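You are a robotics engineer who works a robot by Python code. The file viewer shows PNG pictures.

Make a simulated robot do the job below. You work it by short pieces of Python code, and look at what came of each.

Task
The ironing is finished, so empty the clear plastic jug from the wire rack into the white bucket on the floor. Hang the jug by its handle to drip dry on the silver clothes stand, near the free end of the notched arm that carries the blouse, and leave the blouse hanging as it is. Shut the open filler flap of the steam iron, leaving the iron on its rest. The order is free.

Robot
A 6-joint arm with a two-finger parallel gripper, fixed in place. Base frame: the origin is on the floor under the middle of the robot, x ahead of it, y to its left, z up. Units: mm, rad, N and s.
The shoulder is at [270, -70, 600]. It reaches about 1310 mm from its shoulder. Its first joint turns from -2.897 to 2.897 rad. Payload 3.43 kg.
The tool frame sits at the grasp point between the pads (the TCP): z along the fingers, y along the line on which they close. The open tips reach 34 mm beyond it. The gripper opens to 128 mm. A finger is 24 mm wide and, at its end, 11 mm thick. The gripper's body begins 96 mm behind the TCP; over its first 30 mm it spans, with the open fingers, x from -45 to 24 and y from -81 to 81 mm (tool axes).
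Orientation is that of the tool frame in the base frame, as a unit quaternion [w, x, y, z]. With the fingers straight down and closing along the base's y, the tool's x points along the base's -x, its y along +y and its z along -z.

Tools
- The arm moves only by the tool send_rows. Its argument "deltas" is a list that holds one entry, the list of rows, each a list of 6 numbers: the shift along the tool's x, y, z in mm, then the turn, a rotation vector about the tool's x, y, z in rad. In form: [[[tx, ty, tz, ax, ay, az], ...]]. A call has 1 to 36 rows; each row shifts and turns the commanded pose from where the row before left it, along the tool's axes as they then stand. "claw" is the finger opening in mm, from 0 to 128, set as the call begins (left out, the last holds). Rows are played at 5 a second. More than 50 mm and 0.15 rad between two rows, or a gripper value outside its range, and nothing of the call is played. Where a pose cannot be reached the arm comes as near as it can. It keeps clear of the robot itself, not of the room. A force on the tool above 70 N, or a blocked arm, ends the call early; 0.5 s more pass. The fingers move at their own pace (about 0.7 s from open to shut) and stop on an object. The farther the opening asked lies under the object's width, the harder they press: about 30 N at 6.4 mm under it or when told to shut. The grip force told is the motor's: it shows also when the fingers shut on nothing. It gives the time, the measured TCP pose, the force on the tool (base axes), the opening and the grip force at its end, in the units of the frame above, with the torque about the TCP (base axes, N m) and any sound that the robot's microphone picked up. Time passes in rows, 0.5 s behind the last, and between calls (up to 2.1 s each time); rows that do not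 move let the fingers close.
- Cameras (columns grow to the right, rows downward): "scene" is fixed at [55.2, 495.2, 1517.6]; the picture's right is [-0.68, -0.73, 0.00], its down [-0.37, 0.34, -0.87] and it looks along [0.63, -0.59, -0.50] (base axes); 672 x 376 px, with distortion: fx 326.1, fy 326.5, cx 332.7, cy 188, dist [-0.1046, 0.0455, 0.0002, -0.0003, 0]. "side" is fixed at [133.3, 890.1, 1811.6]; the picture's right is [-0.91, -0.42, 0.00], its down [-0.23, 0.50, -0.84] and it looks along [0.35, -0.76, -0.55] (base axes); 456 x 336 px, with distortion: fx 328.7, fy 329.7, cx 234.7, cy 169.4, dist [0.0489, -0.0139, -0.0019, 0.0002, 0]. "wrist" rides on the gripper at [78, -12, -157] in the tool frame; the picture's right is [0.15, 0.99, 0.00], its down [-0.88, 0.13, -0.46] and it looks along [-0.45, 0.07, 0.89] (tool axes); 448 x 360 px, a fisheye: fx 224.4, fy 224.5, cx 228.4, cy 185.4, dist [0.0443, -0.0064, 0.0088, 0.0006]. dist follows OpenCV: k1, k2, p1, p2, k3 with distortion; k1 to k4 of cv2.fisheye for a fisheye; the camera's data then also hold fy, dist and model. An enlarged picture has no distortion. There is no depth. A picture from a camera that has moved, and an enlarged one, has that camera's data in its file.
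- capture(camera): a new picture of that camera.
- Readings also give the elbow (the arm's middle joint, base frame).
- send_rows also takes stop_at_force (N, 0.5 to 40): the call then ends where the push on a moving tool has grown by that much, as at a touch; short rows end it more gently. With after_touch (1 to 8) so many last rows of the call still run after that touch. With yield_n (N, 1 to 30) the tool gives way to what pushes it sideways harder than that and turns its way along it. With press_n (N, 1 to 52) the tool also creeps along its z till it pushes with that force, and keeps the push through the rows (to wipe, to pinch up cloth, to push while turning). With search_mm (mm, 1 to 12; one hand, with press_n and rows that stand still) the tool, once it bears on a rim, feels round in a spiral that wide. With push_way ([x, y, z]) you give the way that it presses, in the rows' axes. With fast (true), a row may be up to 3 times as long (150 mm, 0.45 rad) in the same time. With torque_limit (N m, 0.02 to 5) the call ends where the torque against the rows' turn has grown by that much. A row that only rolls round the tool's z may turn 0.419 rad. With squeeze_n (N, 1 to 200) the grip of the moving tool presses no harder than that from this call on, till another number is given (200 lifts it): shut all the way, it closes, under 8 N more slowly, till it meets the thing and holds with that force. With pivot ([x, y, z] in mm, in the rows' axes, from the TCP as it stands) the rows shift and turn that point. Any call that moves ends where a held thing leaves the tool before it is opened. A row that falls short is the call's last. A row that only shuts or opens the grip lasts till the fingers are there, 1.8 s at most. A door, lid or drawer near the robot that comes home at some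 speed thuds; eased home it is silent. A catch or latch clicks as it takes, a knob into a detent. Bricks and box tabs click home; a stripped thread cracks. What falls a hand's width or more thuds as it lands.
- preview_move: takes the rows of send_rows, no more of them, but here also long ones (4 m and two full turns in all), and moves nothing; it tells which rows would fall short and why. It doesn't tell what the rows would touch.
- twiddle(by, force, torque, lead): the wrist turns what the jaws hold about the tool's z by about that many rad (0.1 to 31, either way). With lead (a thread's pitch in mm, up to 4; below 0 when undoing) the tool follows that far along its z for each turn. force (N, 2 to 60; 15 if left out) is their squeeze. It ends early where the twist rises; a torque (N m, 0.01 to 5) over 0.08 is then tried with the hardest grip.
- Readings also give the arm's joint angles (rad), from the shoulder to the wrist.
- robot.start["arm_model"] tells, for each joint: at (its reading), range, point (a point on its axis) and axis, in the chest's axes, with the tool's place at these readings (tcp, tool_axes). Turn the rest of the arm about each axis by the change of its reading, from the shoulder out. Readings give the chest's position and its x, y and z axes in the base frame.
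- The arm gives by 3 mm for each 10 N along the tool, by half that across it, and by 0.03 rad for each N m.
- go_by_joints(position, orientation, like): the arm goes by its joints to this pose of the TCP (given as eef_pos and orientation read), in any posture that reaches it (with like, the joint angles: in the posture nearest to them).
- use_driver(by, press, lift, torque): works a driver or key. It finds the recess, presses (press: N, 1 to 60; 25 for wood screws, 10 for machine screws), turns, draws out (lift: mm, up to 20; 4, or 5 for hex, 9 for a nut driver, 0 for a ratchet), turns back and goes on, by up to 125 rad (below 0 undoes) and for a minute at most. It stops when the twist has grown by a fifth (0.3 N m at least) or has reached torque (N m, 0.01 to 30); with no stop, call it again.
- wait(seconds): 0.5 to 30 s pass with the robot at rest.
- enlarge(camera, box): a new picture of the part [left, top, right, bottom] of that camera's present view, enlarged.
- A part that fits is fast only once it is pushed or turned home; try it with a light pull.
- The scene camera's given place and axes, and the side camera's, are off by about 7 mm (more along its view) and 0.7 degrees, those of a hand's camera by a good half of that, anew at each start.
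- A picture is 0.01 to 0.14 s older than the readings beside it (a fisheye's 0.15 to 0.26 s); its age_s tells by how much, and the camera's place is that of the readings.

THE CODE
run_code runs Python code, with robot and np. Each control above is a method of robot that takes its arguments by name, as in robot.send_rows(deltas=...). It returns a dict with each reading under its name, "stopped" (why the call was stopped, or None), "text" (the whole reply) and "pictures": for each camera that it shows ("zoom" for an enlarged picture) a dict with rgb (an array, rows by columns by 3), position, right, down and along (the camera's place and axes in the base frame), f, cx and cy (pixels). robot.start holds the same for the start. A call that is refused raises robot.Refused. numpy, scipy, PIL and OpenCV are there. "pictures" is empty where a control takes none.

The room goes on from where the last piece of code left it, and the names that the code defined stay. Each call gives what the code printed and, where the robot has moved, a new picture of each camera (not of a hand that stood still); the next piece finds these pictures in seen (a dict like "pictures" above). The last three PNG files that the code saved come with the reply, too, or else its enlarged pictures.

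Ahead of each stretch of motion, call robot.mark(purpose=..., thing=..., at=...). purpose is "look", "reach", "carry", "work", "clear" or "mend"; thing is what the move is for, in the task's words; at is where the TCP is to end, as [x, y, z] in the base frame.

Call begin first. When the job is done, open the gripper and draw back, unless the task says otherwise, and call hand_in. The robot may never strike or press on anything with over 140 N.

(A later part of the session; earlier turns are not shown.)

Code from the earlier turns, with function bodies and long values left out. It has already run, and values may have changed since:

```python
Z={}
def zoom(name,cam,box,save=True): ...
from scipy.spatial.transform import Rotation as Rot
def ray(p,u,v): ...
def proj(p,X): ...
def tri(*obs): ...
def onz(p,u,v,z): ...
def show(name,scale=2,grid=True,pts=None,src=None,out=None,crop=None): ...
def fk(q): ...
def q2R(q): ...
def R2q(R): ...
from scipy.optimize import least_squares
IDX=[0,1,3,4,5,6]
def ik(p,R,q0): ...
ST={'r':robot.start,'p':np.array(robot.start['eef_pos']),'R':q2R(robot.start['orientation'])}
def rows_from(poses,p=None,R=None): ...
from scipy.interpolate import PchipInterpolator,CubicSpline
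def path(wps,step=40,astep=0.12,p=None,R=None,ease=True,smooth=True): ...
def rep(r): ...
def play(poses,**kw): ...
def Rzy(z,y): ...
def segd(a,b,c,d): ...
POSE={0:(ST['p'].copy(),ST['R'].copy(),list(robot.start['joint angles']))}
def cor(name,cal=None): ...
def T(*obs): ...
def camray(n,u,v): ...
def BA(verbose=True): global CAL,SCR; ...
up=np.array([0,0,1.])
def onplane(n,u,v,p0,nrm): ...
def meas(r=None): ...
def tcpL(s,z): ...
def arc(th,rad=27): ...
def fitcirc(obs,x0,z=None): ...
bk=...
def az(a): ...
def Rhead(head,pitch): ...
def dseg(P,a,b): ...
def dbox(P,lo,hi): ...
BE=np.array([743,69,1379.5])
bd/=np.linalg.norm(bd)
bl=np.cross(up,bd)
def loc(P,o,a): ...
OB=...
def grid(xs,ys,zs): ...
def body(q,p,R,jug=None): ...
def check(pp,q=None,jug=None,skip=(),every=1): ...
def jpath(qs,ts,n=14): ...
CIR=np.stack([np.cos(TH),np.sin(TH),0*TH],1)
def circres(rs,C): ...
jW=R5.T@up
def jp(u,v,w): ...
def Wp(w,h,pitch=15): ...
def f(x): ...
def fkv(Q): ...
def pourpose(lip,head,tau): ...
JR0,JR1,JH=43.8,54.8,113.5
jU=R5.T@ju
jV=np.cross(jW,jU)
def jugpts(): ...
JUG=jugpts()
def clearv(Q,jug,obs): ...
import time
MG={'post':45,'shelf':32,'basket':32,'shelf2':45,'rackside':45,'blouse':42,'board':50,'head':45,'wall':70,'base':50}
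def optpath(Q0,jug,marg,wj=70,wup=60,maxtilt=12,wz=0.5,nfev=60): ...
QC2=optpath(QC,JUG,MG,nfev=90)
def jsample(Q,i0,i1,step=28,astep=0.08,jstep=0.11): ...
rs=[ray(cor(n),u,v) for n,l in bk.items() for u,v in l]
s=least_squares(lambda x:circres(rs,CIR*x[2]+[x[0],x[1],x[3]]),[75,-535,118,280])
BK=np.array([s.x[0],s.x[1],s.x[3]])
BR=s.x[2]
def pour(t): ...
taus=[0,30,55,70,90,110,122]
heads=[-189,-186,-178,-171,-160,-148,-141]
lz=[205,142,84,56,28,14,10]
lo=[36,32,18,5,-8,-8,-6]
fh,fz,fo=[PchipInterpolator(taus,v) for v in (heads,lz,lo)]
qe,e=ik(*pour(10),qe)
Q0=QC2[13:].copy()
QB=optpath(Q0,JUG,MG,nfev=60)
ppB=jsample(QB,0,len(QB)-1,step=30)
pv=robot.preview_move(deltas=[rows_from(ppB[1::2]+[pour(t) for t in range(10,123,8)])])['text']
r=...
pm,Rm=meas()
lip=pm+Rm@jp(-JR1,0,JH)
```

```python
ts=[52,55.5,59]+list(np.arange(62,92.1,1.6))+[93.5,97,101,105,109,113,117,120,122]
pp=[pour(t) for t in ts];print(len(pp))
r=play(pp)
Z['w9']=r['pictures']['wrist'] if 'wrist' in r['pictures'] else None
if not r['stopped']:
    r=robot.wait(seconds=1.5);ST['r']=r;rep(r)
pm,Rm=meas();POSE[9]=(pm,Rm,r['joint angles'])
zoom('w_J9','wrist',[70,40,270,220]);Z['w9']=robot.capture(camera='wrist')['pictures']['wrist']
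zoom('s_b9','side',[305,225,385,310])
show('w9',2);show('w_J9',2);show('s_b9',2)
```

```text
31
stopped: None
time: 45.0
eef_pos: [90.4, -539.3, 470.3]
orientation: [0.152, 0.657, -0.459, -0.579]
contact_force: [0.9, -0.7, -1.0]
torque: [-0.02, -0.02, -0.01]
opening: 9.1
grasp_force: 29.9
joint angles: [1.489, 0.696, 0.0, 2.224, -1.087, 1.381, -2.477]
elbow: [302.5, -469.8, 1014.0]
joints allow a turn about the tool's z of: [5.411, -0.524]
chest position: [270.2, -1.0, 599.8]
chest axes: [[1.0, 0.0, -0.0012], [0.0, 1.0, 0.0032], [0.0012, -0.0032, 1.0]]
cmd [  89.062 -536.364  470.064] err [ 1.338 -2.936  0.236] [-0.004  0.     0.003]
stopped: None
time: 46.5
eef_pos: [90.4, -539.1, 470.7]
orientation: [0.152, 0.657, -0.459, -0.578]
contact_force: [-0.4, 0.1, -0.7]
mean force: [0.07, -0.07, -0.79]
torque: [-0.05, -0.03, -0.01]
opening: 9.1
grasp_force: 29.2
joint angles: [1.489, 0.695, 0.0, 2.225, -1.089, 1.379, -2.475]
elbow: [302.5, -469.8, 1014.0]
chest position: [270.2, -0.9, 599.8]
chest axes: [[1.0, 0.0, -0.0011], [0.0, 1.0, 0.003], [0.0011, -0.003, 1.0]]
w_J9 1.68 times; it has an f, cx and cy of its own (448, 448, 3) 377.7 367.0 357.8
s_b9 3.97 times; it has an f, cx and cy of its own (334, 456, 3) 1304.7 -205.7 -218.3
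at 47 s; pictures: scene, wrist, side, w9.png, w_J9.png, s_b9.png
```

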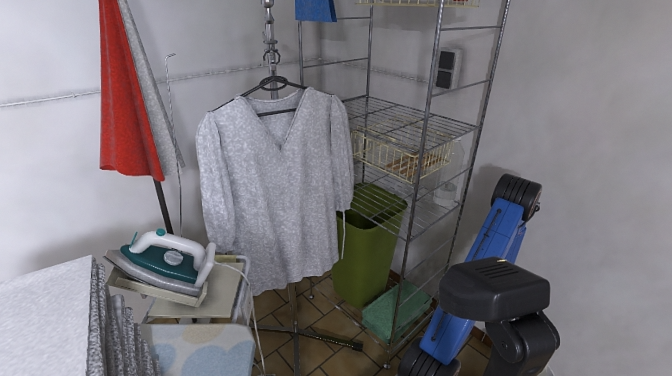

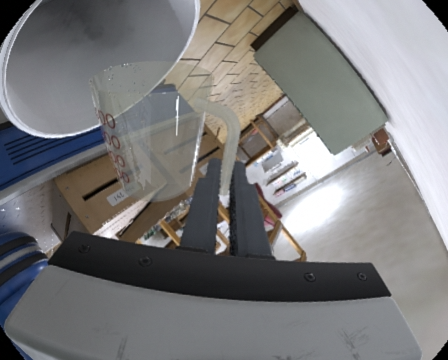

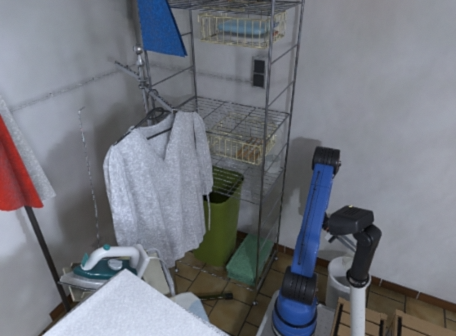

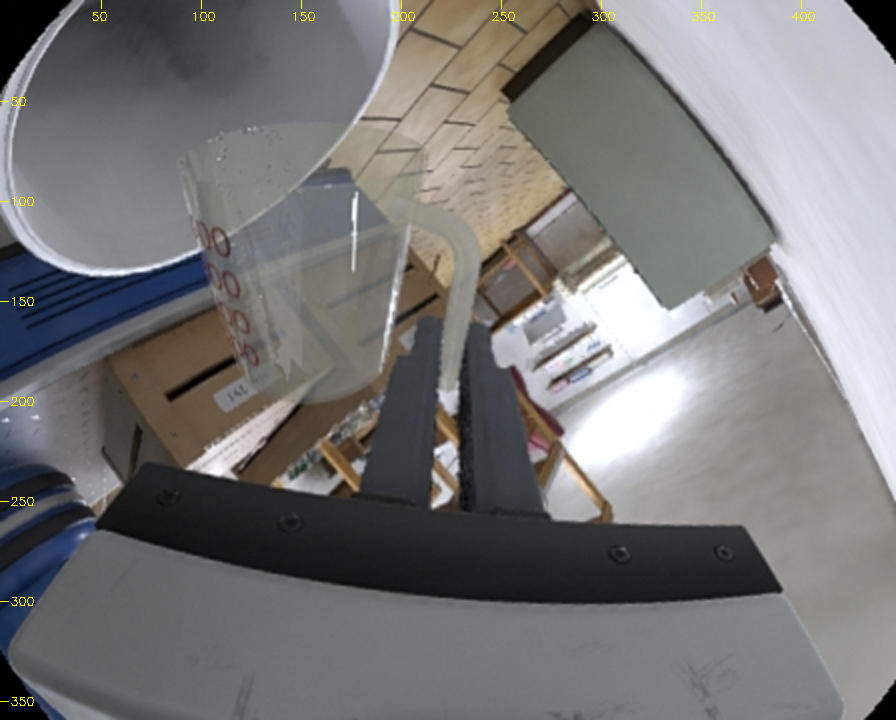

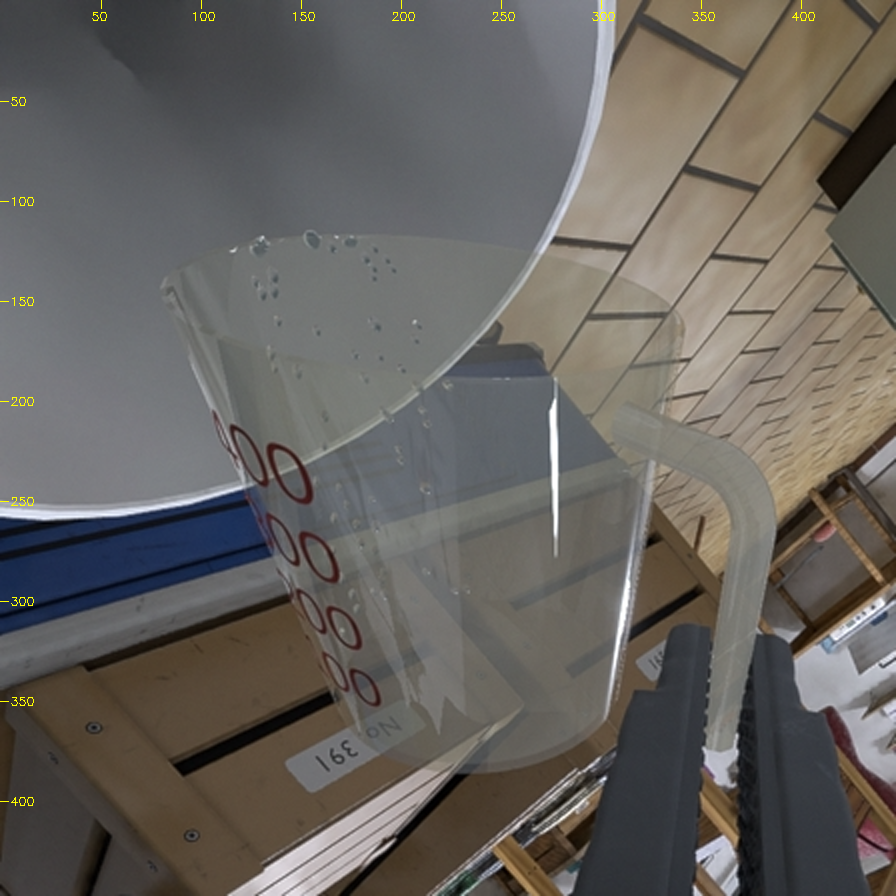

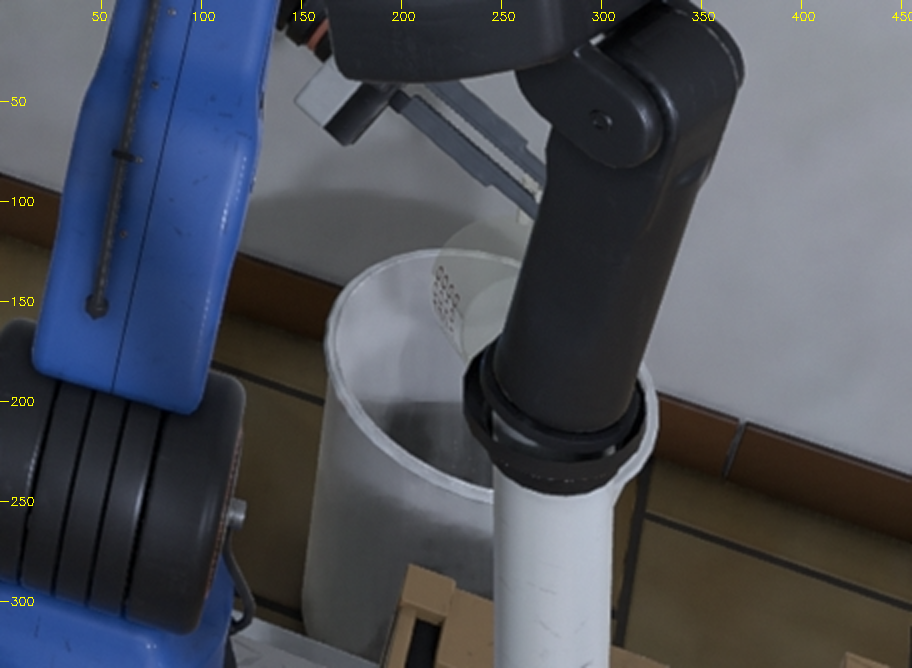

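```python
def hangpose(s,u=67.7,w=76,tau=0,dl=0,dz=0):
    U=-bl;W=up;V=np.cross(W,U)
    R=np.stack([U,V,W],1)@np.stack([jU,jV,jW],1).T
    R=Rot.from_rotvec(-V*np.radians(tau)).as_matrix()@R
    return BE+up*(4+dz)+bl*dl+bd*s-R@jp(u,0,w),R
OB['rack']=lambda P:dbox(P,(543,-660,0),(1110,-290,1900))
qh,e=ik(*hangpose(-45),[-0.7,-0.35,0,1.3,-0.9,1.1,-2.5]);print(qh,e)
qh2,e=ik(*hangpose(-45),[-0.7,-0.35,0,1.3,2.2,-1.1,0.5]);print(qh2,e)
check([hangpose(s) for s in (-45,0,34)]+[hangpose(34,tau=t) for t in (15,30,45)],q=qh,jug=JUG,skip=('bar',))
qs,_=ik(ST['p'],ST['R'],r['joint angles'])
Q0=np.vstack([qs[IDX],ik(pour(70)[0]+up*50,pour(70)[1],qs)[0][IDX],QB[-5::-2],QC2[11],qh[IDX]])
tt=np.r_[0,np.cumsum(np.linalg.norm(np.diff(Q0,axis=0)*[1,1,1,.5,.5,.4],axis=1))]
Q0=np.stack([np.interp(np.linspace(0,tt[-1],30),tt,Q0[:,k]) for k in range(6)],1)
MG2={'rack':45,'blouse':50,'board':50,'head':42,'wall':70,'base':50,'bucket':45,'bar':40}
t0=time.time();QR=optpath(Q0,JUG,MG2,wup=25,maxtilt=100,nfev=80,wz=.3);print(time.time()-t0)
p_,R_,_=fkv(QR)
_=check(list(zip(p_,R_)),jug=JUG,skip=('post','shelf','shelf2','basket','rackside'));print(np.round(np.degrees(np.arccos(np.clip((R_@jW)[:,2],-1,1))),0));print(np.round(np.degrees(np.arctan2(R_[:,1,2],R_[:,0,2]))))
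```

```text
[-0.735 -0.402  0.     1.474 -0.872  1.048 -2.375] 3.107831117040738e-13
[-0.734 -0.402  0.     1.475  2.27  -1.048  0.767] 2.9324634256983187e-13
0 [ 679.   75. 1353.] [-0.73 -0.4   1.47 -0.87  1.05 -2.37] dq0.00 e0.0 blouse/jug:98 head/fore:157 board/upper:231
1 [ 717.   52. 1353.] [-0.56 -0.38  1.46 -0.72  0.93 -2.5 ] dq0.18 e0.0 blouse/jug:55 head/fore:163 board/upper:222
2 [ 746.   34. 1353.] [-0.44 -0.35  1.44 -0.6   0.86 -2.6 ] dq0.12 e0.0 blouse/jug:23 head/fore:165 board/upper:214
3 [ 743.   28. 1362.] [-0.47 -0.29  1.31 -0.6   1.07 -2.84] dq0.25 e0.0 blouse/jug:27 head/fore:165 board/upper:207
4 [ 740.   24. 1372.] [-0.54 -0.23  1.2  -0.7   1.29 -3.  ] dq0.21 e11.0 blouse/jug:30 head/fore:163 board/upper:199
5 [ 739.   23. 1382.] [-0.66 -0.19  1.19 -0.91  1.44 -3.  ] dq0.21 e56.8 blouse/jug:29 head/fore:157 board/upper:196
26.41646909713745
0 [  89. -536.  470.] [ 1.49  0.7   2.22 -1.08  1.38 -2.48] dq0.01 e0.0 bucket/jug:71 wall/wrist:83 rack/wrist:162
1 [  91. -523.  510.] [ 1.49  0.61  2.26 -1.06  1.38 -2.24] dq0.23 e0.0 bucket/jug:89 wall/cam:94 rack/wrist:163
2 [  93. -508.  549.] [ 1.48  0.51  2.29 -1.04  1.39 -2.01] dq0.23 e0.0 wall/cam:103 bucket/jug:118 rack/wrist:163
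3 [  96. -493.  588.] [ 1.48  0.41  2.32 -1.02  1.4  -1.79] dq0.22 e0.0 wall/cam:120 bucket/jug:159 rack/wrist:161
4 [ 101. -476.  624.] [ 1.47  0.31  2.35 -1.01  1.42 -1.59] dq0.20 e0.0 wall/cam:145 rack/wrist:157 bucket/jug:198
5 [ 107. -457.  658.] [ 1.45  0.22  2.37 -1.    1.44 -1.41] dq0.18 e0.0 rack/wrist:150 wall/cam:176 board/upper:232
6 [ 115. -436.  690.] [ 1.41  0.13  2.4  -0.99  1.48 -1.26] dq0.15 e0.0 rack/wrist:140 wall/jug:195 board/upper:215
7 [ 126. -414.  719.] [ 1.37  0.05  2.43 -0.99  1.52 -1.14] dq0.12 e0.0 rack/wrist:126 board/upper:200 wall/jug:216
8 [ 140. -391.  746.] [ 1.31 -0.04  2.45 -0.98  1.58 -1.05] dq0.09 e0.0 rack/wrist:108 head/upper:175 board/upper:186
9 [ 158. -367.  771.] [ 1.22 -0.12  2.48 -0.97  1.64 -1.  ] dq0.09 e0.0 rack/wrist:86 head/upper:128 board/upper:170
10 [ 181. -343.  794.] [ 1.09 -0.21  2.5  -0.96  1.7  -0.97] dq0.12 e0.0 rack/wrist:60 head/upper:78 board/upper:152
11 [ 209. -319.  816.] [ 0.92 -0.31  2.52 -0.94  1.77 -0.98] dq0.17 e0.0 rack/wrist:34 head/upper:36 board/upper:143
12 [ 243. -297.  837.] [ 0.67 -0.43  2.52 -0.92  1.82 -1.  ] dq0.24 e0.0 head/upper:27 rack/wrist:36 board/upper:157
13 [ 269. -277.  856.] [ 0.45 -0.52  2.5  -0.89  1.87 -1.05] dq0.22 e0.0 head/upper:56 rack/wrist:80 board/upper:177
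14 [ 291. -259.  873.] [ 0.25 -0.6   2.46 -0.85  1.91 -1.11] dq0.20 e0.0 head/upper:107 rack/wrist:127 board/upper:198
15 [ 310. -242.  890.] [ 0.06 -0.67  2.42 -0.8   1.93 -1.19] dq0.19 e0.0 rack/body:142 head/upper:149 board/upper:221
16 [ 327. -225.  907.] [-0.11 -0.72  2.36 -0.75  1.95 -1.27] dq0.17 e0.0 rack/jug:116 head/upper:180 board/wrist:228
17 [ 344. -207.  924.] [-0.27 -0.76  2.3  -0.7   1.95 -1.37] dq0.16 e0.0 rack/jug:77 head/fore:180 board/wrist:240
18 [ 363. -188.  943.] [-0.41 -0.79  2.24 -0.66  1.93 -1.47] dq0.14 e0.0 rack/jug:44 head/fore:173 base/upper:255
19 [ 385. -168.  965.] [-0.53 -0.8   2.18 -0.65  1.89 -1.57] dq0.12 e0.0 rack/jug:42 head/wrist:160 blouse/jug:236
20 [ 413. -150.  989.] [-0.62 -0.79  2.13 -0.66  1.83 -1.67] dq0.10 e0.0 rack/jug:61 head/wrist:150 blouse/jug:209
21 [ 443. -130. 1015.] [-0.68 -0.77  2.08 -0.69  1.77 -1.76] dq0.09 e0.0 rack/jug:94 head/wrist:145 blouse/jug:188
22 [ 474. -109. 1044.] [-0.73 -0.74  2.03 -0.72  1.69 -1.85] dq0.09 e0.0 rack/jug:131 head/wrist:142 blouse/jug:168
23 [ 504.  -86. 1076.] [-0.75 -0.7   1.97 -0.75  1.61 -1.93] dq0.08 e0.0 head/wrist:141 blouse/jug:151 rack/jug:167
24 [ 535.  -62. 1111.] [-0.76 -0.66  1.91 -0.78  1.53 -2.01] dq0.08 e0.0 blouse/jug:134 head/wrist:143 rack/fing:194
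25 [ 565.  -36. 1148.] [-0.77 -0.62  1.84 -0.81  1.45 -2.09] dq0.08 e0.0 blouse/jug:120 head/fore:147 bar/jug:186
26 [ 595.   -9. 1190.] [-0.76 -0.57  1.76 -0.83  1.36 -2.17] dq0.09 e0.0 blouse/jug:107 bar/jug:138 head/fore:149
27 [ 624.   18. 1237.] [-0.76 -0.51  1.68 -0.84  1.27 -2.24] dq0.09 e0.0 bar/jug:92 blouse/jug:97 head/fore:151
28 [ 652.   47. 1291.] [-0.75 -0.46  1.58 -0.85  1.17 -2.31] dq0.10 e0.0 bar/jug:22 blouse/jug:100 head/fore:154
29 [ 679.   75. 1353.] [-0.73 -0.4   1.47 -0.87  1.05 -2.37] dq0.12 e0.0 bar/jug:24 blouse/jug:98 head/fore:157
[122. 107.  92.  77.  62.  50.  39.  31.  24.  19.  15.  13.  12.  13.  17.  22.  27.  33.  37.  39.  39.  37.  34.  30.  27.  23.  18.  13.   7.
   0.]
[ 160.  159.  159.  160.  161.  162.  164.  166.  168.  172.  177. -175. -162. -151. -139. -128. -117. -104.  -91.  -76.  -62.  -50.  -40.  -33.
  -26.  -20.  -15.  -10.   -6.   -1.]
at 47 s; pictures: none, as the robot has not moved
```

```python
qh,e=ik(*hangpose(-45,tau=8),qh)
Q0=QR.copy();Q0[-1]=qh[IDX]
QR2=optpath(Q0,JUG,MG2,wup=25,maxtilt=100,nfev=40,wz=.3)
pp1=jsample(QR2,0,15,step=34,astep=0.115,jstep=0.12);pp2=jsample(QR2,15,29,step=34,astep=0.1,jstep=0.12)
ppall=jsample(QR2,0,29,step=47,astep=0.142,jstep=0.16)
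print(len(pp1),len(pp2),len(ppall))
sk=('post','shelf','shelf2','basket','rackside')
q_=check(pp1,jug=JUG,skip=sk);q_=check(pp2,q=q_,jug=JUG,skip=sk)
print(robot.preview_move(deltas=[rows_from((pp1+pp2)[::-2][::-1])])['text'])
```

```text
30 29 43
0 [  89. -534.  476.] [ 1.49  0.69  2.23 -1.08  1.38 -2.45] dq0.03 e0.0 bucket/jug:73 wall/wrist:85 rack/wrist:163
1 [  90. -531.  487.] [ 1.49  0.66  2.24 -1.07  1.38 -2.38] dq0.06 e0.0 bucket/jug:77 wall/wrist:89 rack/wrist:163
2 [  90. -525.  502.] [ 1.49  0.63  2.25 -1.07  1.38 -2.29] dq0.09 e0.0 bucket/jug:84 wall/wrist:94 rack/wrist:163
3 [  91. -520.  518.] [ 1.49  0.59  2.27 -1.06  1.39 -2.2 ] dq0.09 e0.0 bucket/jug:93 wall/cam:95 rack/wrist:164
4 [  91. -515.  533.] [ 1.49  0.55  2.28 -1.05  1.39 -2.11] dq0.09 e0.0 wall/cam:98 bucket/jug:104 rack/wrist:164
5 [  92. -509.  548.] [ 1.49  0.51  2.29 -1.04  1.39 -2.03] dq0.09 e0.0 wall/cam:102 bucket/jug:117 rack/wrist:164
6 [  93. -503.  564.] [ 1.48  0.47  2.3  -1.03  1.39 -1.94] dq0.09 e0.0 wall/cam:107 bucket/jug:133 rack/wrist:163
7 [  94. -497.  579.] [ 1.48  0.43  2.31 -1.03  1.4  -1.85] dq0.09 e0.0 wall/cam:114 bucket/jug:151 rack/wrist:163
8 [  95. -490.  595.] [ 1.48  0.39  2.32 -1.02  1.4  -1.76] dq0.09 e0.0 wall/cam:123 rack/wrist:162 bucket/jug:166
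9 [  97. -483.  610.] [ 1.47  0.35  2.34 -1.02  1.41 -1.68] dq0.09 e0.0 wall/cam:133 rack/wrist:161 bucket/jug:183
10 [  99. -475.  627.] [ 1.47  0.31  2.35 -1.01  1.42 -1.59] dq0.09 e0.0 wall/cam:145 rack/wrist:159 bucket/jug:201
11 [ 102. -466.  643.] [ 1.46  0.26  2.36 -1.01  1.43 -1.5 ] dq0.09 e0.0 rack/wrist:156 wall/cam:159 bucket/jug:220
12 [ 105. -457.  661.] [ 1.45  0.22  2.37 -1.    1.45 -1.41] dq0.09 e0.0 rack/wrist:152 wall/cam:176 board/upper:231
13 [ 109. -445.  679.] [ 1.43  0.16  2.39 -1.    1.47 -1.33] dq0.09 e0.0 rack/wrist:147 wall/jug:189 board/upper:222
14 [ 115. -432.  700.] [ 1.41  0.11  2.4  -0.99  1.49 -1.24] dq0.09 e0.0 rack/wrist:139 wall/jug:200 board/upper:212
15 [ 124. -415.  722.] [ 1.37  0.04  2.42 -0.99  1.53 -1.15] dq0.09 e0.0 rack/wrist:128 board/upper:200 wall/jug:215
16 [ 136. -395.  746.] [ 1.32 -0.03  2.45 -0.99  1.58 -1.08] dq0.07 e0.0 rack/wrist:112 head/upper:181 board/upper:187
17 [ 151. -375.  768.] [ 1.25 -0.1   2.47 -0.99  1.63 -1.03] dq0.07 e0.0 rack/wrist:93 head/upper:140 board/upper:174
18 [ 169. -355.  788.] [ 1.15 -0.17  2.49 -0.98  1.68 -1.  ] dq0.09 e0.0 rack/wrist:72 head/upper:100 board/upper:160
19 [ 188. -336.  806.] [ 1.04 -0.24  2.51 -0.97  1.73 -0.99] dq0.11 e0.0 rack/wrist:51 head/upper:61 board/upper:148
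20 [ 207. -322.  820.] [ 0.92 -0.31  2.52 -0.96  1.77 -1.  ] dq0.12 e0.0 rack/wrist:34 head/upper:37 board/upper:143
21 [ 224. -311.  831.] [ 0.8  -0.36  2.52 -0.95  1.8  -1.01] dq0.12 e0.0 rack/wrist:25 head/upper:27 board/upper:147
22 [ 240. -301.  841.] [ 0.69 -0.42  2.52 -0.94  1.83 -1.03] dq0.12 e0.0 head/upper:27 rack/wrist:34 board/upper:156
23 [ 255. -291.  852.] [ 0.57 -0.47  2.52 -0.93  1.85 -1.05] dq0.12 e0.0 head/upper:35 rack/wrist:54 board/upper:167
24 [ 269. -282.  862.] [ 0.45 -0.52  2.5  -0.92  1.88 -1.08] dq0.12 e0.0 head/upper:56 rack/wrist:80 board/upper:177
25 [ 281. -272.  872.] [ 0.34 -0.57  2.48 -0.9   1.9  -1.11] dq0.11 e0.0 head/upper:84 rack/wrist:107 board/upper:188
26 [ 292. -264.  882.] [ 0.23 -0.61  2.46 -0.88  1.91 -1.15] dq0.11 e0.0 head/upper:111 rack/body:129 board/upper:201
27 [ 301. -255.  891.] [ 0.14 -0.65  2.44 -0.86  1.93 -1.18] dq0.10 e0.0 head/upper:134 rack/body:136 board/upper:213
28 [ 307. -249.  897.] [ 0.07 -0.68  2.42 -0.85  1.93 -1.21] dq0.06 e0.0 rack/body:142 head/upper:147 board/upper:221
29 [ 310. -247.  900.] [ 0.04 -0.69  2.41 -0.84  1.94 -1.23] dq0.03 e0.0 rack/body:145 head/upper:153 board/upper:225
0 [ 313. -244.  903.] [ 0.01 -0.7   2.4  -0.83  1.94 -1.24] dq0.03 e0.0 rack/jug:144 head/upper:158 board/upper:228
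1 [ 318. -239.  908.] [-0.04 -0.72  2.38 -0.82  1.94 -1.27] dq0.05 e0.0 rack/jug:133 head/upper:168 board/wrist:229
2 [ 324. -233.  916.] [-0.11 -0.74  2.36 -0.8   1.95 -1.31] dq0.07 e0.0 rack/jug:117 head/upper:179 board/wrist:232
3 [ 330. -226.  924.] [-0.18 -0.76  2.33 -0.78  1.95 -1.35] dq0.07 e0.0 rack/jug:101 head/fore:182 board/wrist:237
4 [ 337. -219.  931.] [-0.24 -0.78  2.31 -0.76  1.95 -1.39] dq0.06 e0.0 rack/jug:86 head/fore:180 board/wrist:244
5 [ 343. -212.  939.] [-0.3  -0.79  2.28 -0.74  1.95 -1.43] dq0.06 e0.0 rack/jug:72 head/fore:178 board/wrist:252
6 [ 349. -205.  947.] [-0.36 -0.81  2.25 -0.72  1.94 -1.47] dq0.06 e0.0 rack/jug:58 head/fore:175 base/upper:253
7 [ 356. -198.  956.] [-0.41 -0.82  2.23 -0.7   1.93 -1.52] dq0.05 e0.0 rack/jug:46 head/fore:170 base/upper:251
8 [ 364. -190.  965.] [-0.47 -0.82  2.2  -0.69  1.92 -1.56] dq0.05 e0.0 rack/jug:40 head/wrist:163 base/upper:250
9 [ 372. -182.  975.] [-0.52 -0.83  2.17 -0.67  1.91 -1.61] dq0.05 e0.0 rack/jug:39 head/wrist:156 blouse/jug:248
10 [ 383. -174.  985.] [-0.56 -0.83  2.14 -0.67  1.89 -1.65] dq0.05 e0.0 rack/jug:43 head/wrist:152 blouse/jug:235
11 [ 395. -165.  998.] [-0.61 -0.82  2.12 -0.67  1.86 -1.7 ] dq0.05 e0.0 rack/jug:53 head/wrist:149 blouse/jug:223
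12 [ 409. -155. 1012.] [-0.65 -0.82  2.09 -0.68  1.83 -1.75] dq0.05 e0.0 rack/jug:65 head/wrist:146 blouse/jug:212
13 [ 425. -144. 1027.] [-0.68 -0.8   2.06 -0.69  1.79 -1.81] dq0.05 e0.0 rack/jug:83 head/wrist:144 blouse/jug:201
14 [ 443. -131. 1045.] [-0.71 -0.79  2.02 -0.7   1.75 -1.87] dq0.06 e0.0 rack/jug:106 head/wrist:141 blouse/jug:190
15 [ 463. -117. 1065.] [-0.74 -0.76  1.99 -0.72  1.7  -1.93] dq0.06 e0.0 rack/jug:130 head/wrist:140 blouse/jug:179
16 [ 483. -101. 1087.] [-0.75 -0.74  1.95 -0.74  1.65 -1.99] dq0.06 e0.0 head/wrist:138 rack/jug:155 blouse/jug:168
17 [ 503.  -85. 1110.] [-0.76 -0.71  1.91 -0.75  1.6  -2.05] dq0.06 e0.0 head/wrist:138 blouse/jug:158 rack/fing:172
18 [ 522.  -68. 1132.] [-0.77 -0.68  1.86 -0.77  1.56 -2.11] dq0.06 e0.0 head/wrist:140 blouse/jug:148 rack/fing:188
19 [ 541.  -52. 1155.] [-0.77 -0.64  1.82 -0.78  1.51 -2.16] dq0.06 e0.0 blouse/jug:139 head/wrist:144 bar/jug:196
20 [ 560.  -36. 1179.] [-0.77 -0.61  1.77 -0.79  1.47 -2.22] dq0.05 e0.0 blouse/jug:130 head/fore:149 bar/jug:167
21 [ 578.  -20. 1202.] [-0.77 -0.57  1.72 -0.8   1.42 -2.27] dq0.05 e0.0 blouse/jug:122 bar/jug:141 head/fore:151
22 [ 596.   -4. 1227.] [-0.76 -0.54  1.67 -0.8   1.38 -2.32] dq0.05 e0.0 blouse/jug:114 bar/jug:117 head/fore:152
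23 [ 613.   12. 1251.] [-0.76 -0.51  1.62 -0.81  1.34 -2.37] dq0.05 e0.0 bar/jug:87 blouse/jug:107 head/fore:154
24 [ 630.   27. 1277.] [-0.75 -0.47  1.57 -0.82  1.29 -2.41] dq0.05 e0.0 bar/jug:53 blouse/jug:102 head/fore:155
25 [ 646.   42. 1303.] [-0.75 -0.44  1.52 -0.82  1.25 -2.45] dq0.05 e0.0 bar/jug:18 blouse/jug:104 head/fore:157
26 [ 661.   57. 1329.] [-0.75 -0.41  1.46 -0.83  1.2  -2.49] dq0.05 e0.0 bar/jug:-1 blouse/jug:103 head/fore:158
27 [ 672.   67. 1348.] [-0.74 -0.38  1.43 -0.84  1.17 -2.52] dq0.04 e0.0 bar/jug:21 blouse/jug:104 head/fore:159
28 [ 677.   72. 1358.] [-0.74 -0.37  1.41 -0.84  1.15 -2.53] dq0.02 e0.0 bar/jug:24 blouse/jug:100 head/fore:159
every row is in reach
at 47 s; pictures: scene, wrist, side
```

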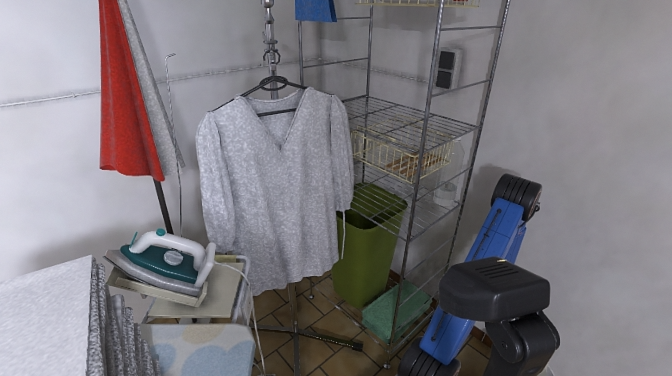

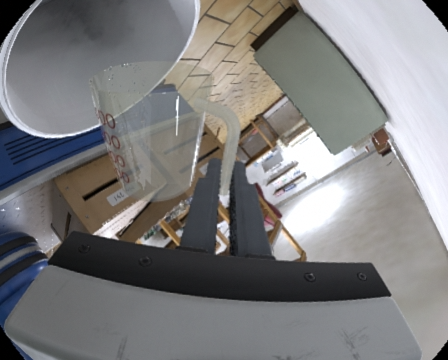

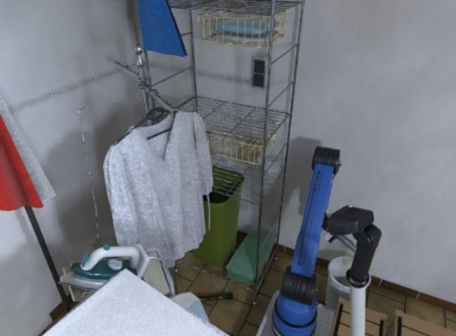

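```python
qx,e=ik(*hangpose(-100,tau=8,dz=-22,dl=-8),qh)
Q0=QR2.copy();Q0[-1]=qx[IDX]
QR3=optpath(Q0,JUG,MG2,wup=25,maxtilt=100,nfev=50,wz=.3)
QR3=np.vstack([QR3,ik(*hangpose(-78,tau=8,dz=-2,dl=0),qh)[0][IDX],qh[IDX]])
def wcam(p,R):
    c=dict(cor('w9'));p9,R9,_=POSE[9];D=R@R9.T
    c['position']=p+D@(c['position']-p9)
    for k in ('right','down','along'): c[k]=D@c[k]
    return c
p_,R_,_=fkv(QR3)
for i in range(2,9): print(i,proj(wcam(p_[i],R_[i]),[BK,BK*[1,1,0]]).ravel())
pp1=jsample(QR3,0,5.5,step=36,astep=0.125,jstep=0.14);pp2=jsample(QR3,5.5,len(QR3)-1,step=47,astep=0.14,jstep=0.16)
print(len(pp1),len(pp2))
fine=jsample(QR3,27,len(QR3)-1,step=12)
q_=check(pp2,q=ik(*pp1[-1],qs)[0],jug=JUG,skip=sk);q_=check(fine,q=qh,jug=JUG,skip=sk)
```

```text
2 [55.156 96.903 -8.081 76.613]
3 [ 46.118 133.383  -1.215 133.721]
4 [ 48.711 168.611  16.064 180.661]
5 [ 57.894 198.372  37.293 216.726]
6 [ 69.076 221.544  57.782 243.319]
7 [ 79.32  238.456  74.913 262.369]
8 [ 87.525 249.658  87.912 275.358]
14 35
0 [ 113. -445.  688.] [ 1.42  0.15  2.39 -1.01  1.47 -1.31] dq0.04 e0.0 rack/wrist:141 wall/jug:187 board/upper:219
1 [ 118. -433.  706.] [ 1.4   0.1   2.41 -1.01  1.5  -1.24] dq0.07 e0.0 rack/wrist:134 wall/jug:197 board/upper:210
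2 [ 129. -412.  735.] [ 1.35  0.02  2.43 -1.01  1.55 -1.14] dq0.10 e0.0 rack/wrist:119 board/upper:195 head/upper:204
3 [ 147. -385.  767.] [ 1.26 -0.08  2.47 -1.01  1.62 -1.06] dq0.10 e0.0 rack/wrist:95 head/upper:150 board/upper:178
4 [ 171. -359.  797.] [ 1.13 -0.18  2.5  -1.01  1.69 -1.03] dq0.13 e0.0 rack/wrist:67 head/upper:94 board/upper:158
5 [ 196. -336.  822.] [ 0.98 -0.27  2.52 -1.01  1.76 -1.03] dq0.15 e0.0 rack/wrist:41 head/upper:47 board/upper:145
6 [ 220. -320.  840.] [ 0.82 -0.36  2.52 -1.01  1.81 -1.04] dq0.16 e0.0 rack/wrist:26 head/upper:28 board/upper:146
7 [ 240. -308.  855.] [ 0.67 -0.43  2.52 -1.    1.84 -1.07] dq0.15 e0.0 head/upper:26 rack/wrist:37 board/upper:157
8 [ 258. -296.  871.] [ 0.52 -0.5   2.51 -0.99  1.87 -1.1 ] dq0.15 e0.0 head/upper:41 rack/wrist:66 board/upper:171
9 [ 272. -285.  886.] [ 0.39 -0.57  2.48 -0.98  1.9  -1.15] dq0.14 e0.0 head/upper:70 rack/wrist:99 board/upper:184
10 [ 284. -275.  901.] [ 0.26 -0.63  2.45 -0.96  1.92 -1.2 ] dq0.13 e0.0 head/upper:104 rack/wrist:131 board/upper:199
11 [ 294. -266.  916.] [ 0.15 -0.68  2.41 -0.94  1.93 -1.25] dq0.11 e0.0 head/upper:130 rack/body:141 board/upper:214
12 [ 302. -258.  930.] [ 0.05 -0.73  2.37 -0.91  1.94 -1.31] dq0.10 e0.0 head/upper:152 rack/body:153 board/upper:228
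13 [ 310. -250.  943.] [-0.05 -0.77  2.33 -0.89  1.95 -1.36] dq0.10 e0.0 rack/jug:135 head/upper:170 board/upper:241
14 [ 317. -243.  956.] [-0.14 -0.8   2.29 -0.86  1.95 -1.42] dq0.09 e0.0 rack/jug:116 head/fore:175 board/upper:253
15 [ 323. -235.  969.] [-0.22 -0.83  2.25 -0.83  1.95 -1.48] dq0.08 e0.0 rack/jug:98 head/fore:172 base/upper:250
16 [ 330. -228.  983.] [-0.3  -0.85  2.2  -0.8   1.94 -1.54] dq0.08 e0.0 rack/jug:80 head/fore:168 base/upper:247
17 [ 338. -220.  996.] [-0.37 -0.87  2.16 -0.78  1.93 -1.59] dq0.07 e0.0 rack/jug:63 head/wrist:160 base/upper:245
18 [ 347. -212. 1010.] [-0.45 -0.88  2.12 -0.75  1.92 -1.65] dq0.07 e0.0 rack/jug:48 head/wrist:154 base/upper:243
19 [ 358. -203. 1025.] [-0.52 -0.88  2.08 -0.73  1.9  -1.71] dq0.07 e0.0 rack/jug:39 head/wrist:152 base/upper:243
20 [ 373. -192. 1042.] [-0.58 -0.88  2.04 -0.72  1.87 -1.77] dq0.07 e0.0 rack/jug:41 head/wrist:152 blouse/jug:241
21 [ 390. -179. 1061.] [-0.65 -0.87  2.   -0.72  1.84 -1.83] dq0.07 e0.0 rack/jug:52 head/wrist:151 blouse/jug:225
22 [ 411. -164. 1082.] [-0.72 -0.85  1.96 -0.73  1.8  -1.89] dq0.06 e0.0 rack/jug:74 head/wrist:150 blouse/jug:212
23 [ 435. -144. 1107.] [-0.78 -0.82  1.91 -0.75  1.75 -1.95] dq0.06 e0.0 rack/jug:103 head/wrist:147 blouse/jug:200
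24 [ 460. -121. 1134.] [-0.83 -0.79  1.87 -0.78  1.69 -2.02] dq0.06 e0.0 rack/jug:141 head/wrist:143 blouse/jug:188
25 [ 485.  -94. 1162.] [-0.88 -0.75  1.82 -0.81  1.63 -2.08] dq0.06 e0.0 head/wrist:140 rack/fing:167 blouse/jug:179
26 [ 509.  -66. 1189.] [-0.91 -0.7   1.78 -0.84  1.57 -2.13] dq0.06 e0.0 head/wrist:137 blouse/jug:171 bar/jug:176
27 [ 532.  -37. 1217.] [-0.94 -0.66  1.73 -0.87  1.52 -2.18] dq0.05 e0.0 head/wrist:136 bar/jug:137 blouse/jug:165
28 [ 553.   -8. 1244.] [-0.96 -0.61  1.68 -0.91  1.46 -2.23] dq0.05 e0.0 bar/jug:101 head/wrist:139 blouse/jug:160
29 [ 575.   23. 1271.] [-0.97 -0.55  1.63 -0.94  1.41 -2.27] dq0.05 e0.0 bar/jug:67 head/fore:144 blouse/jug:155
30 [ 596.   53. 1298.] [-0.98 -0.5   1.57 -0.97  1.36 -2.31] dq0.06 e0.0 bar/jug:41 head/fore:144 blouse/jug:156
31 [ 617.   84. 1325.] [-0.99 -0.44  1.51 -1.01  1.32 -2.35] dq0.06 e0.0 bar/jug:44 head/fore:142 blouse/jug:155
32 [ 645.   92. 1354.] [-0.91 -0.39  1.43 -0.96  1.26 -2.43] dq0.09 e0.0 bar/jug:49 blouse/jug:136 head/fore:150
33 [ 664.   77. 1359.] [-0.8  -0.38  1.4  -0.87  1.2  -2.5 ] dq0.11 e0.0 bar/jug:28 blouse/jug:114 head/fore:157
34 [ 677.   72. 1358.] [-0.74 -0.37  1.41 -0.84  1.15 -2.53] dq0.05 e0.0 bar/jug:24 blouse/jug:100 head/fore:159
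0 [ 574.   22. 1271.] [-0.97 -0.55  1.63 -0.94  1.41 -2.27] dq0.26 e0.0 bar/jug:68 head/fore:144 blouse/jug:155
1 [ 578.   28. 1276.] [-0.97 -0.54  1.62 -0.94  1.41 -2.28] dq0.01 e0.0 bar/jug:62 head/fore:144 blouse/jug:155
2 [ 584.   36. 1283.] [-0.97 -0.53  1.6  -0.95  1.39 -2.29] dq0.02 e0.0 bar/jug:54 head/fore:144 blouse/jug:155
3 [ 589.   43. 1290.] [-0.98 -0.52  1.59 -0.96  1.38 -2.3 ] dq0.02 e0.0 bar/jug:47 head/fore:144 blouse/jug:155
4 [ 595.   51. 1297.] [-0.98 -0.5   1.57 -0.96  1.37 -2.31] dq0.01 e0.0 bar/jug:42 head/fore:144 blouse/jug:156
5 [ 600.   59. 1304.] [-0.98 -0.49  1.56 -0.97  1.35 -2.32] dq0.01 e0.0 bar/jug:38 head/fore:143 blouse/jug:157
6 [ 606.   67. 1311.] [-0.98 -0.47  1.55 -0.99  1.34 -2.33] dq0.01 e0.0 bar/jug:38 head/fore:142 blouse/jug:158
7 [ 611.   76. 1318.] [-0.99 -0.46  1.53 -1.    1.33 -2.34] dq0.01 e0.0 bar/jug:41 head/fore:142 blouse/jug:156
8 [ 617.   83. 1325.] [-0.99 -0.44  1.51 -1.01  1.32 -2.35] dq0.02 e0.0 bar/jug:44 head/fore:142 blouse/jug:155
9 [ 623.   91. 1332.] [-0.99 -0.43  1.5  -1.01  1.3  -2.36] dq0.02 e0.0 bar/jug:49 head/fore:141 blouse/jug:153
10 [ 630.   96. 1340.] [-0.97 -0.41  1.47 -1.01  1.29 -2.38] dq0.02 e0.0 bar/jug:53 head/fore:143 blouse/jug:150
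11 [ 638.   95. 1349.] [-0.94 -0.4   1.45 -0.99  1.27 -2.41] dq0.03 e0.0 bar/jug:53 blouse/jug:143 head/fore:147
12 [ 647.   90. 1355.] [-0.89 -0.39  1.42 -0.95  1.25 -2.44] dq0.05 e0.0 bar/jug:47 blouse/jug:134 head/fore:150
13 [ 655.   83. 1358.] [-0.84 -0.38  1.41 -0.91  1.23 -2.47] dq0.05 e0.0 bar/jug:36 blouse/jug:124 head/fore:154
14 [ 665.   76. 1359.] [-0.79 -0.38  1.4  -0.87  1.19 -2.5 ] dq0.05 e0.0 bar/jug:28 blouse/jug:113 head/fore:158
15 [ 673.   73. 1359.] [-0.76 -0.37  1.4  -0.85  1.17 -2.52] dq0.03 e0.0 bar/jug:25 blouse/jug:104 head/fore:159
16 [ 677.   72. 1358.] [-0.74 -0.37  1.41 -0.84  1.15 -2.53] dq0.01 e0.0 bar/jug:24 blouse/jug:100 head/fore:159
at 47 s; pictures: none, as the robot has not moved
```

```python
pp1=jsample(QR3,0,5,step=36,astep=0.125,jstep=0.14);pp2=jsample(QR3,5,len(QR3)-1,step=47,astep=0.14,jstep=0.16)
print(len(pp1),len(pp2))
pv=robot.preview_move(deltas=[rows_from((pp1+pp2)[::-2][::-1])])['text'];print(pv)
if 'every row' in pv and len(pp2)<=36:
    robot.mark(purpose='carry',thing='clear plastic jug, to the notched arm of the clothes stand',at=hangpose(34,tau=25,w=82)[0].tolist())
    r=play(pp1)
    Z['w10']=robot.capture(camera='wrist')['pictures']['wrist']
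    zoom('w_b10','wrist',[0,130,130,270]);zoom('s_b10','side',[305,235,395,320])
    show('w10',2);show('w_b10',2);show('s_b10',2)
```

```text
13 35
every row is in reach
stopped: None
time: 49.6
eef_pos: [107.4, -462.3, 662.3]
orientation: [-0.455, -0.254, 0.792, 0.318]
contact_force: [0.0, 0.3, -1.2]
torque: [0.03, -0.03, 0.02]
opening: 9.1
grasp_force: 29.8
joint angles: [1.445, 0.213, 0.0, 2.367, -1.012, 1.447, -1.429]
elbow: [292.7, -233.5, 1146.7]
joints allow a turn about the tool's z of: [4.363, -1.571]
chest position: [270.2, -0.4, 599.8]
chest axes: [[1.0, 0.0, -0.0011], [0.0, 1.0, 0.0021], [0.0011, -0.0021, 1.0]]
cmd [ 106.611 -459.866  662.367] err [ 0.789 -2.434 -0.067] [-0.001  0.001 -0.001]
w_b10 1.81 times; it has an f, cx and cy of its own (448, 448, 3) 405.4 636.4 180.3
s_b10 3.97 times; it has an f, cx and cy of its own (334, 456, 3) 1306.0 -225.1 -257.6
at 50 s; pictures: scene, wrist, side, w10.png, w_b10.png, s_b10.png
```

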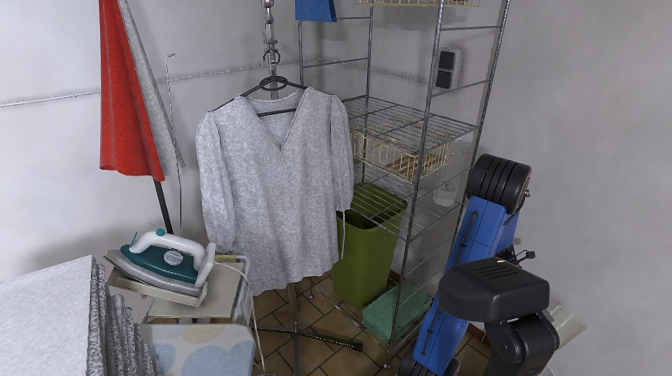

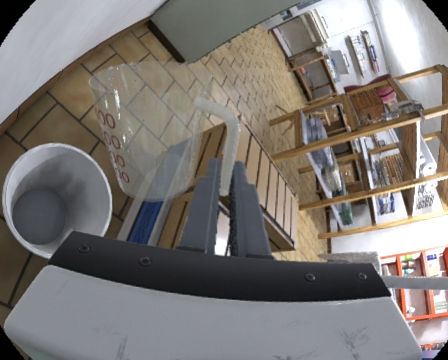

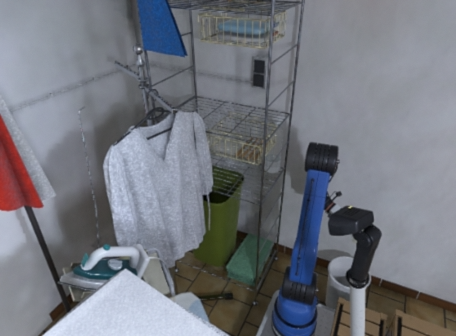

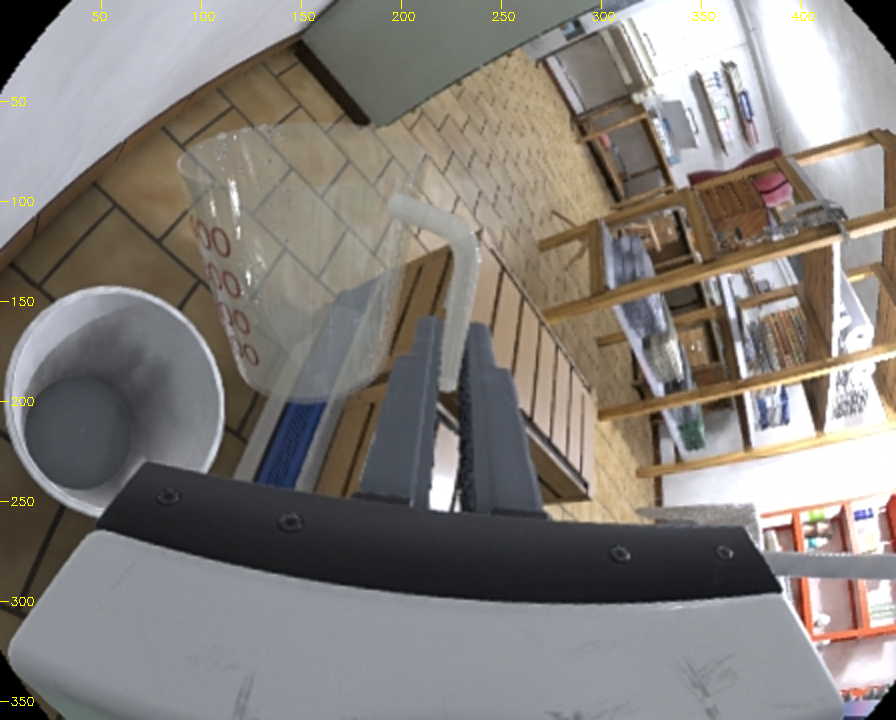

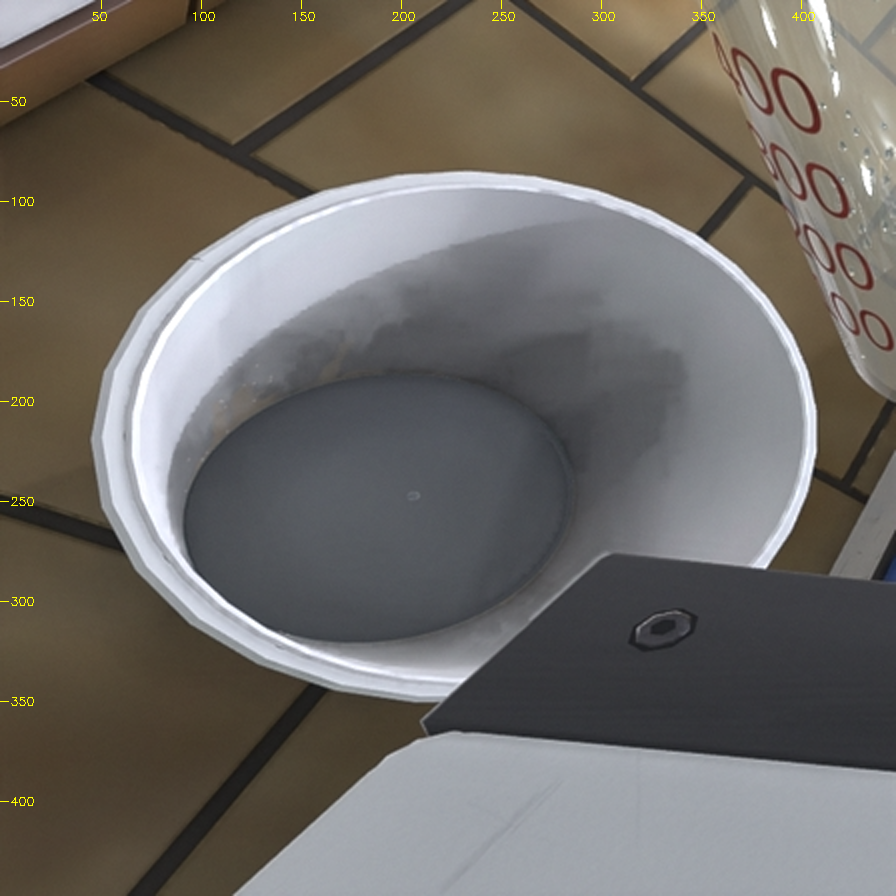

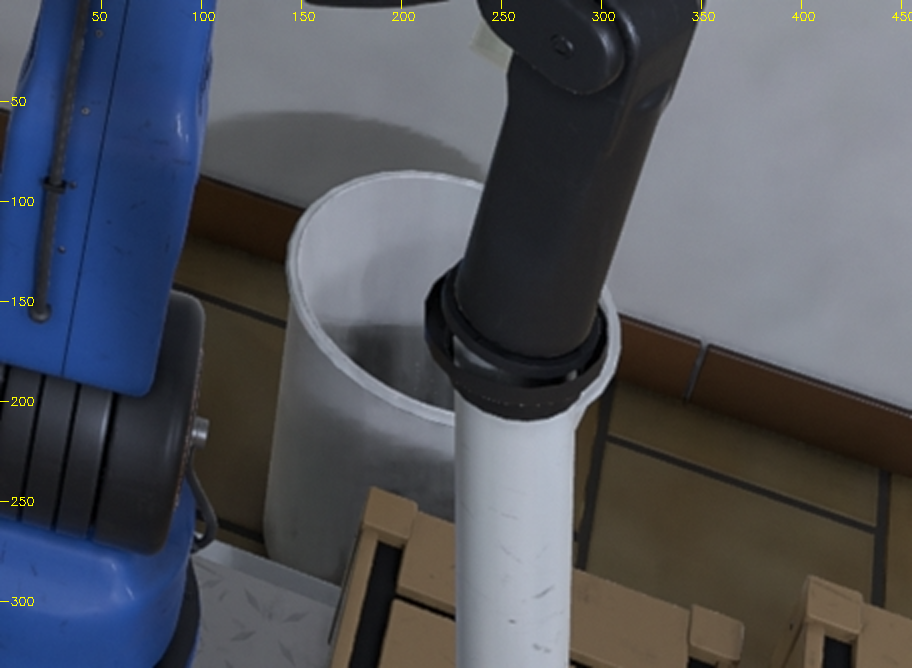

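```python
legs=[onz(cor('w10'),u,v,0) for u,v in [(273,159),(299,207),(319,236),(269,122)]];print(legs)
if max(l[0] for l in legs)<-500:
    r=play(pp2)
    pm,Rm=meas();POSE[11]=(pm,Rm,r['joint angles'])
    Z['w11']=robot.capture(camera='wrist')['pictures']['wrist']
    zoom('w_h11','wrist',[150,50,310,210]);zoom('c_h11','scene',[215,35,335,110]);zoom('s_h11','side',[140,80,220,150])
    BAR=np.array([BE+bl*a+up*b for a in(-6,6) for b in (-9.5,9.5)])
    pts=np.vstack([pm+JUG[48:]@Rm.T,BAR])
    for n,sc in (('w_h11',3),('c_h11',2),('s_h11',3)): show(n,sc,src=cor(n),pts=pts)
```

```text
[array([-1338.428,   793.255,    -0.   ]), array([-1214.638,  1494.516,     0.   ]), array([-1237.127,  2346.228,     0.   ]), array([-1776.646,   657.769,     0.   ])]
stopped: None
time: 57.6
eef_pos: [677.2, 73.8, 1355.4]
orientation: [0.056, 0.812, 0.03, 0.58]
contact_force: [0.9, 0.1, -1.1]
torque: [-0.02, 0.01, -0.03]
opening: 9.1
grasp_force: 29.8
joint angles: [-0.754, -0.37, 0.0, 1.407, -0.846, 1.162, -2.527]
elbow: [149.3, -181.5, 1149.6]
joints allow a turn about the tool's z of: [5.411, -0.349]
chest position: [269.8, -0.7, 599.3]
chest axes: [[1.0, 0.0, -0.0011], [0.0, 1.0, 0.0008], [0.0011, -0.0008, 1.0]]
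cmd [ 676.594   71.542 1357.635] err [ 0.606  2.258 -2.235] [-0.004  0.005 -0.001]
w_h11 2.39 times; it has an f, cx and cy of its own (448, 448, 3) 537.0 219.0 382.9
c_h11 4.74 times; it has an f, cx and cy of its own (378, 672, 3) 1546.0 618.7 748.9
s_h11 4.80 times; it has an f, cx and cy of its own (334, 456, 3) 1579.1 489.5 426.0
at 58 s; pictures: scene, wrist, side, w_h11.png, c_h11.png, s_h11.png
```

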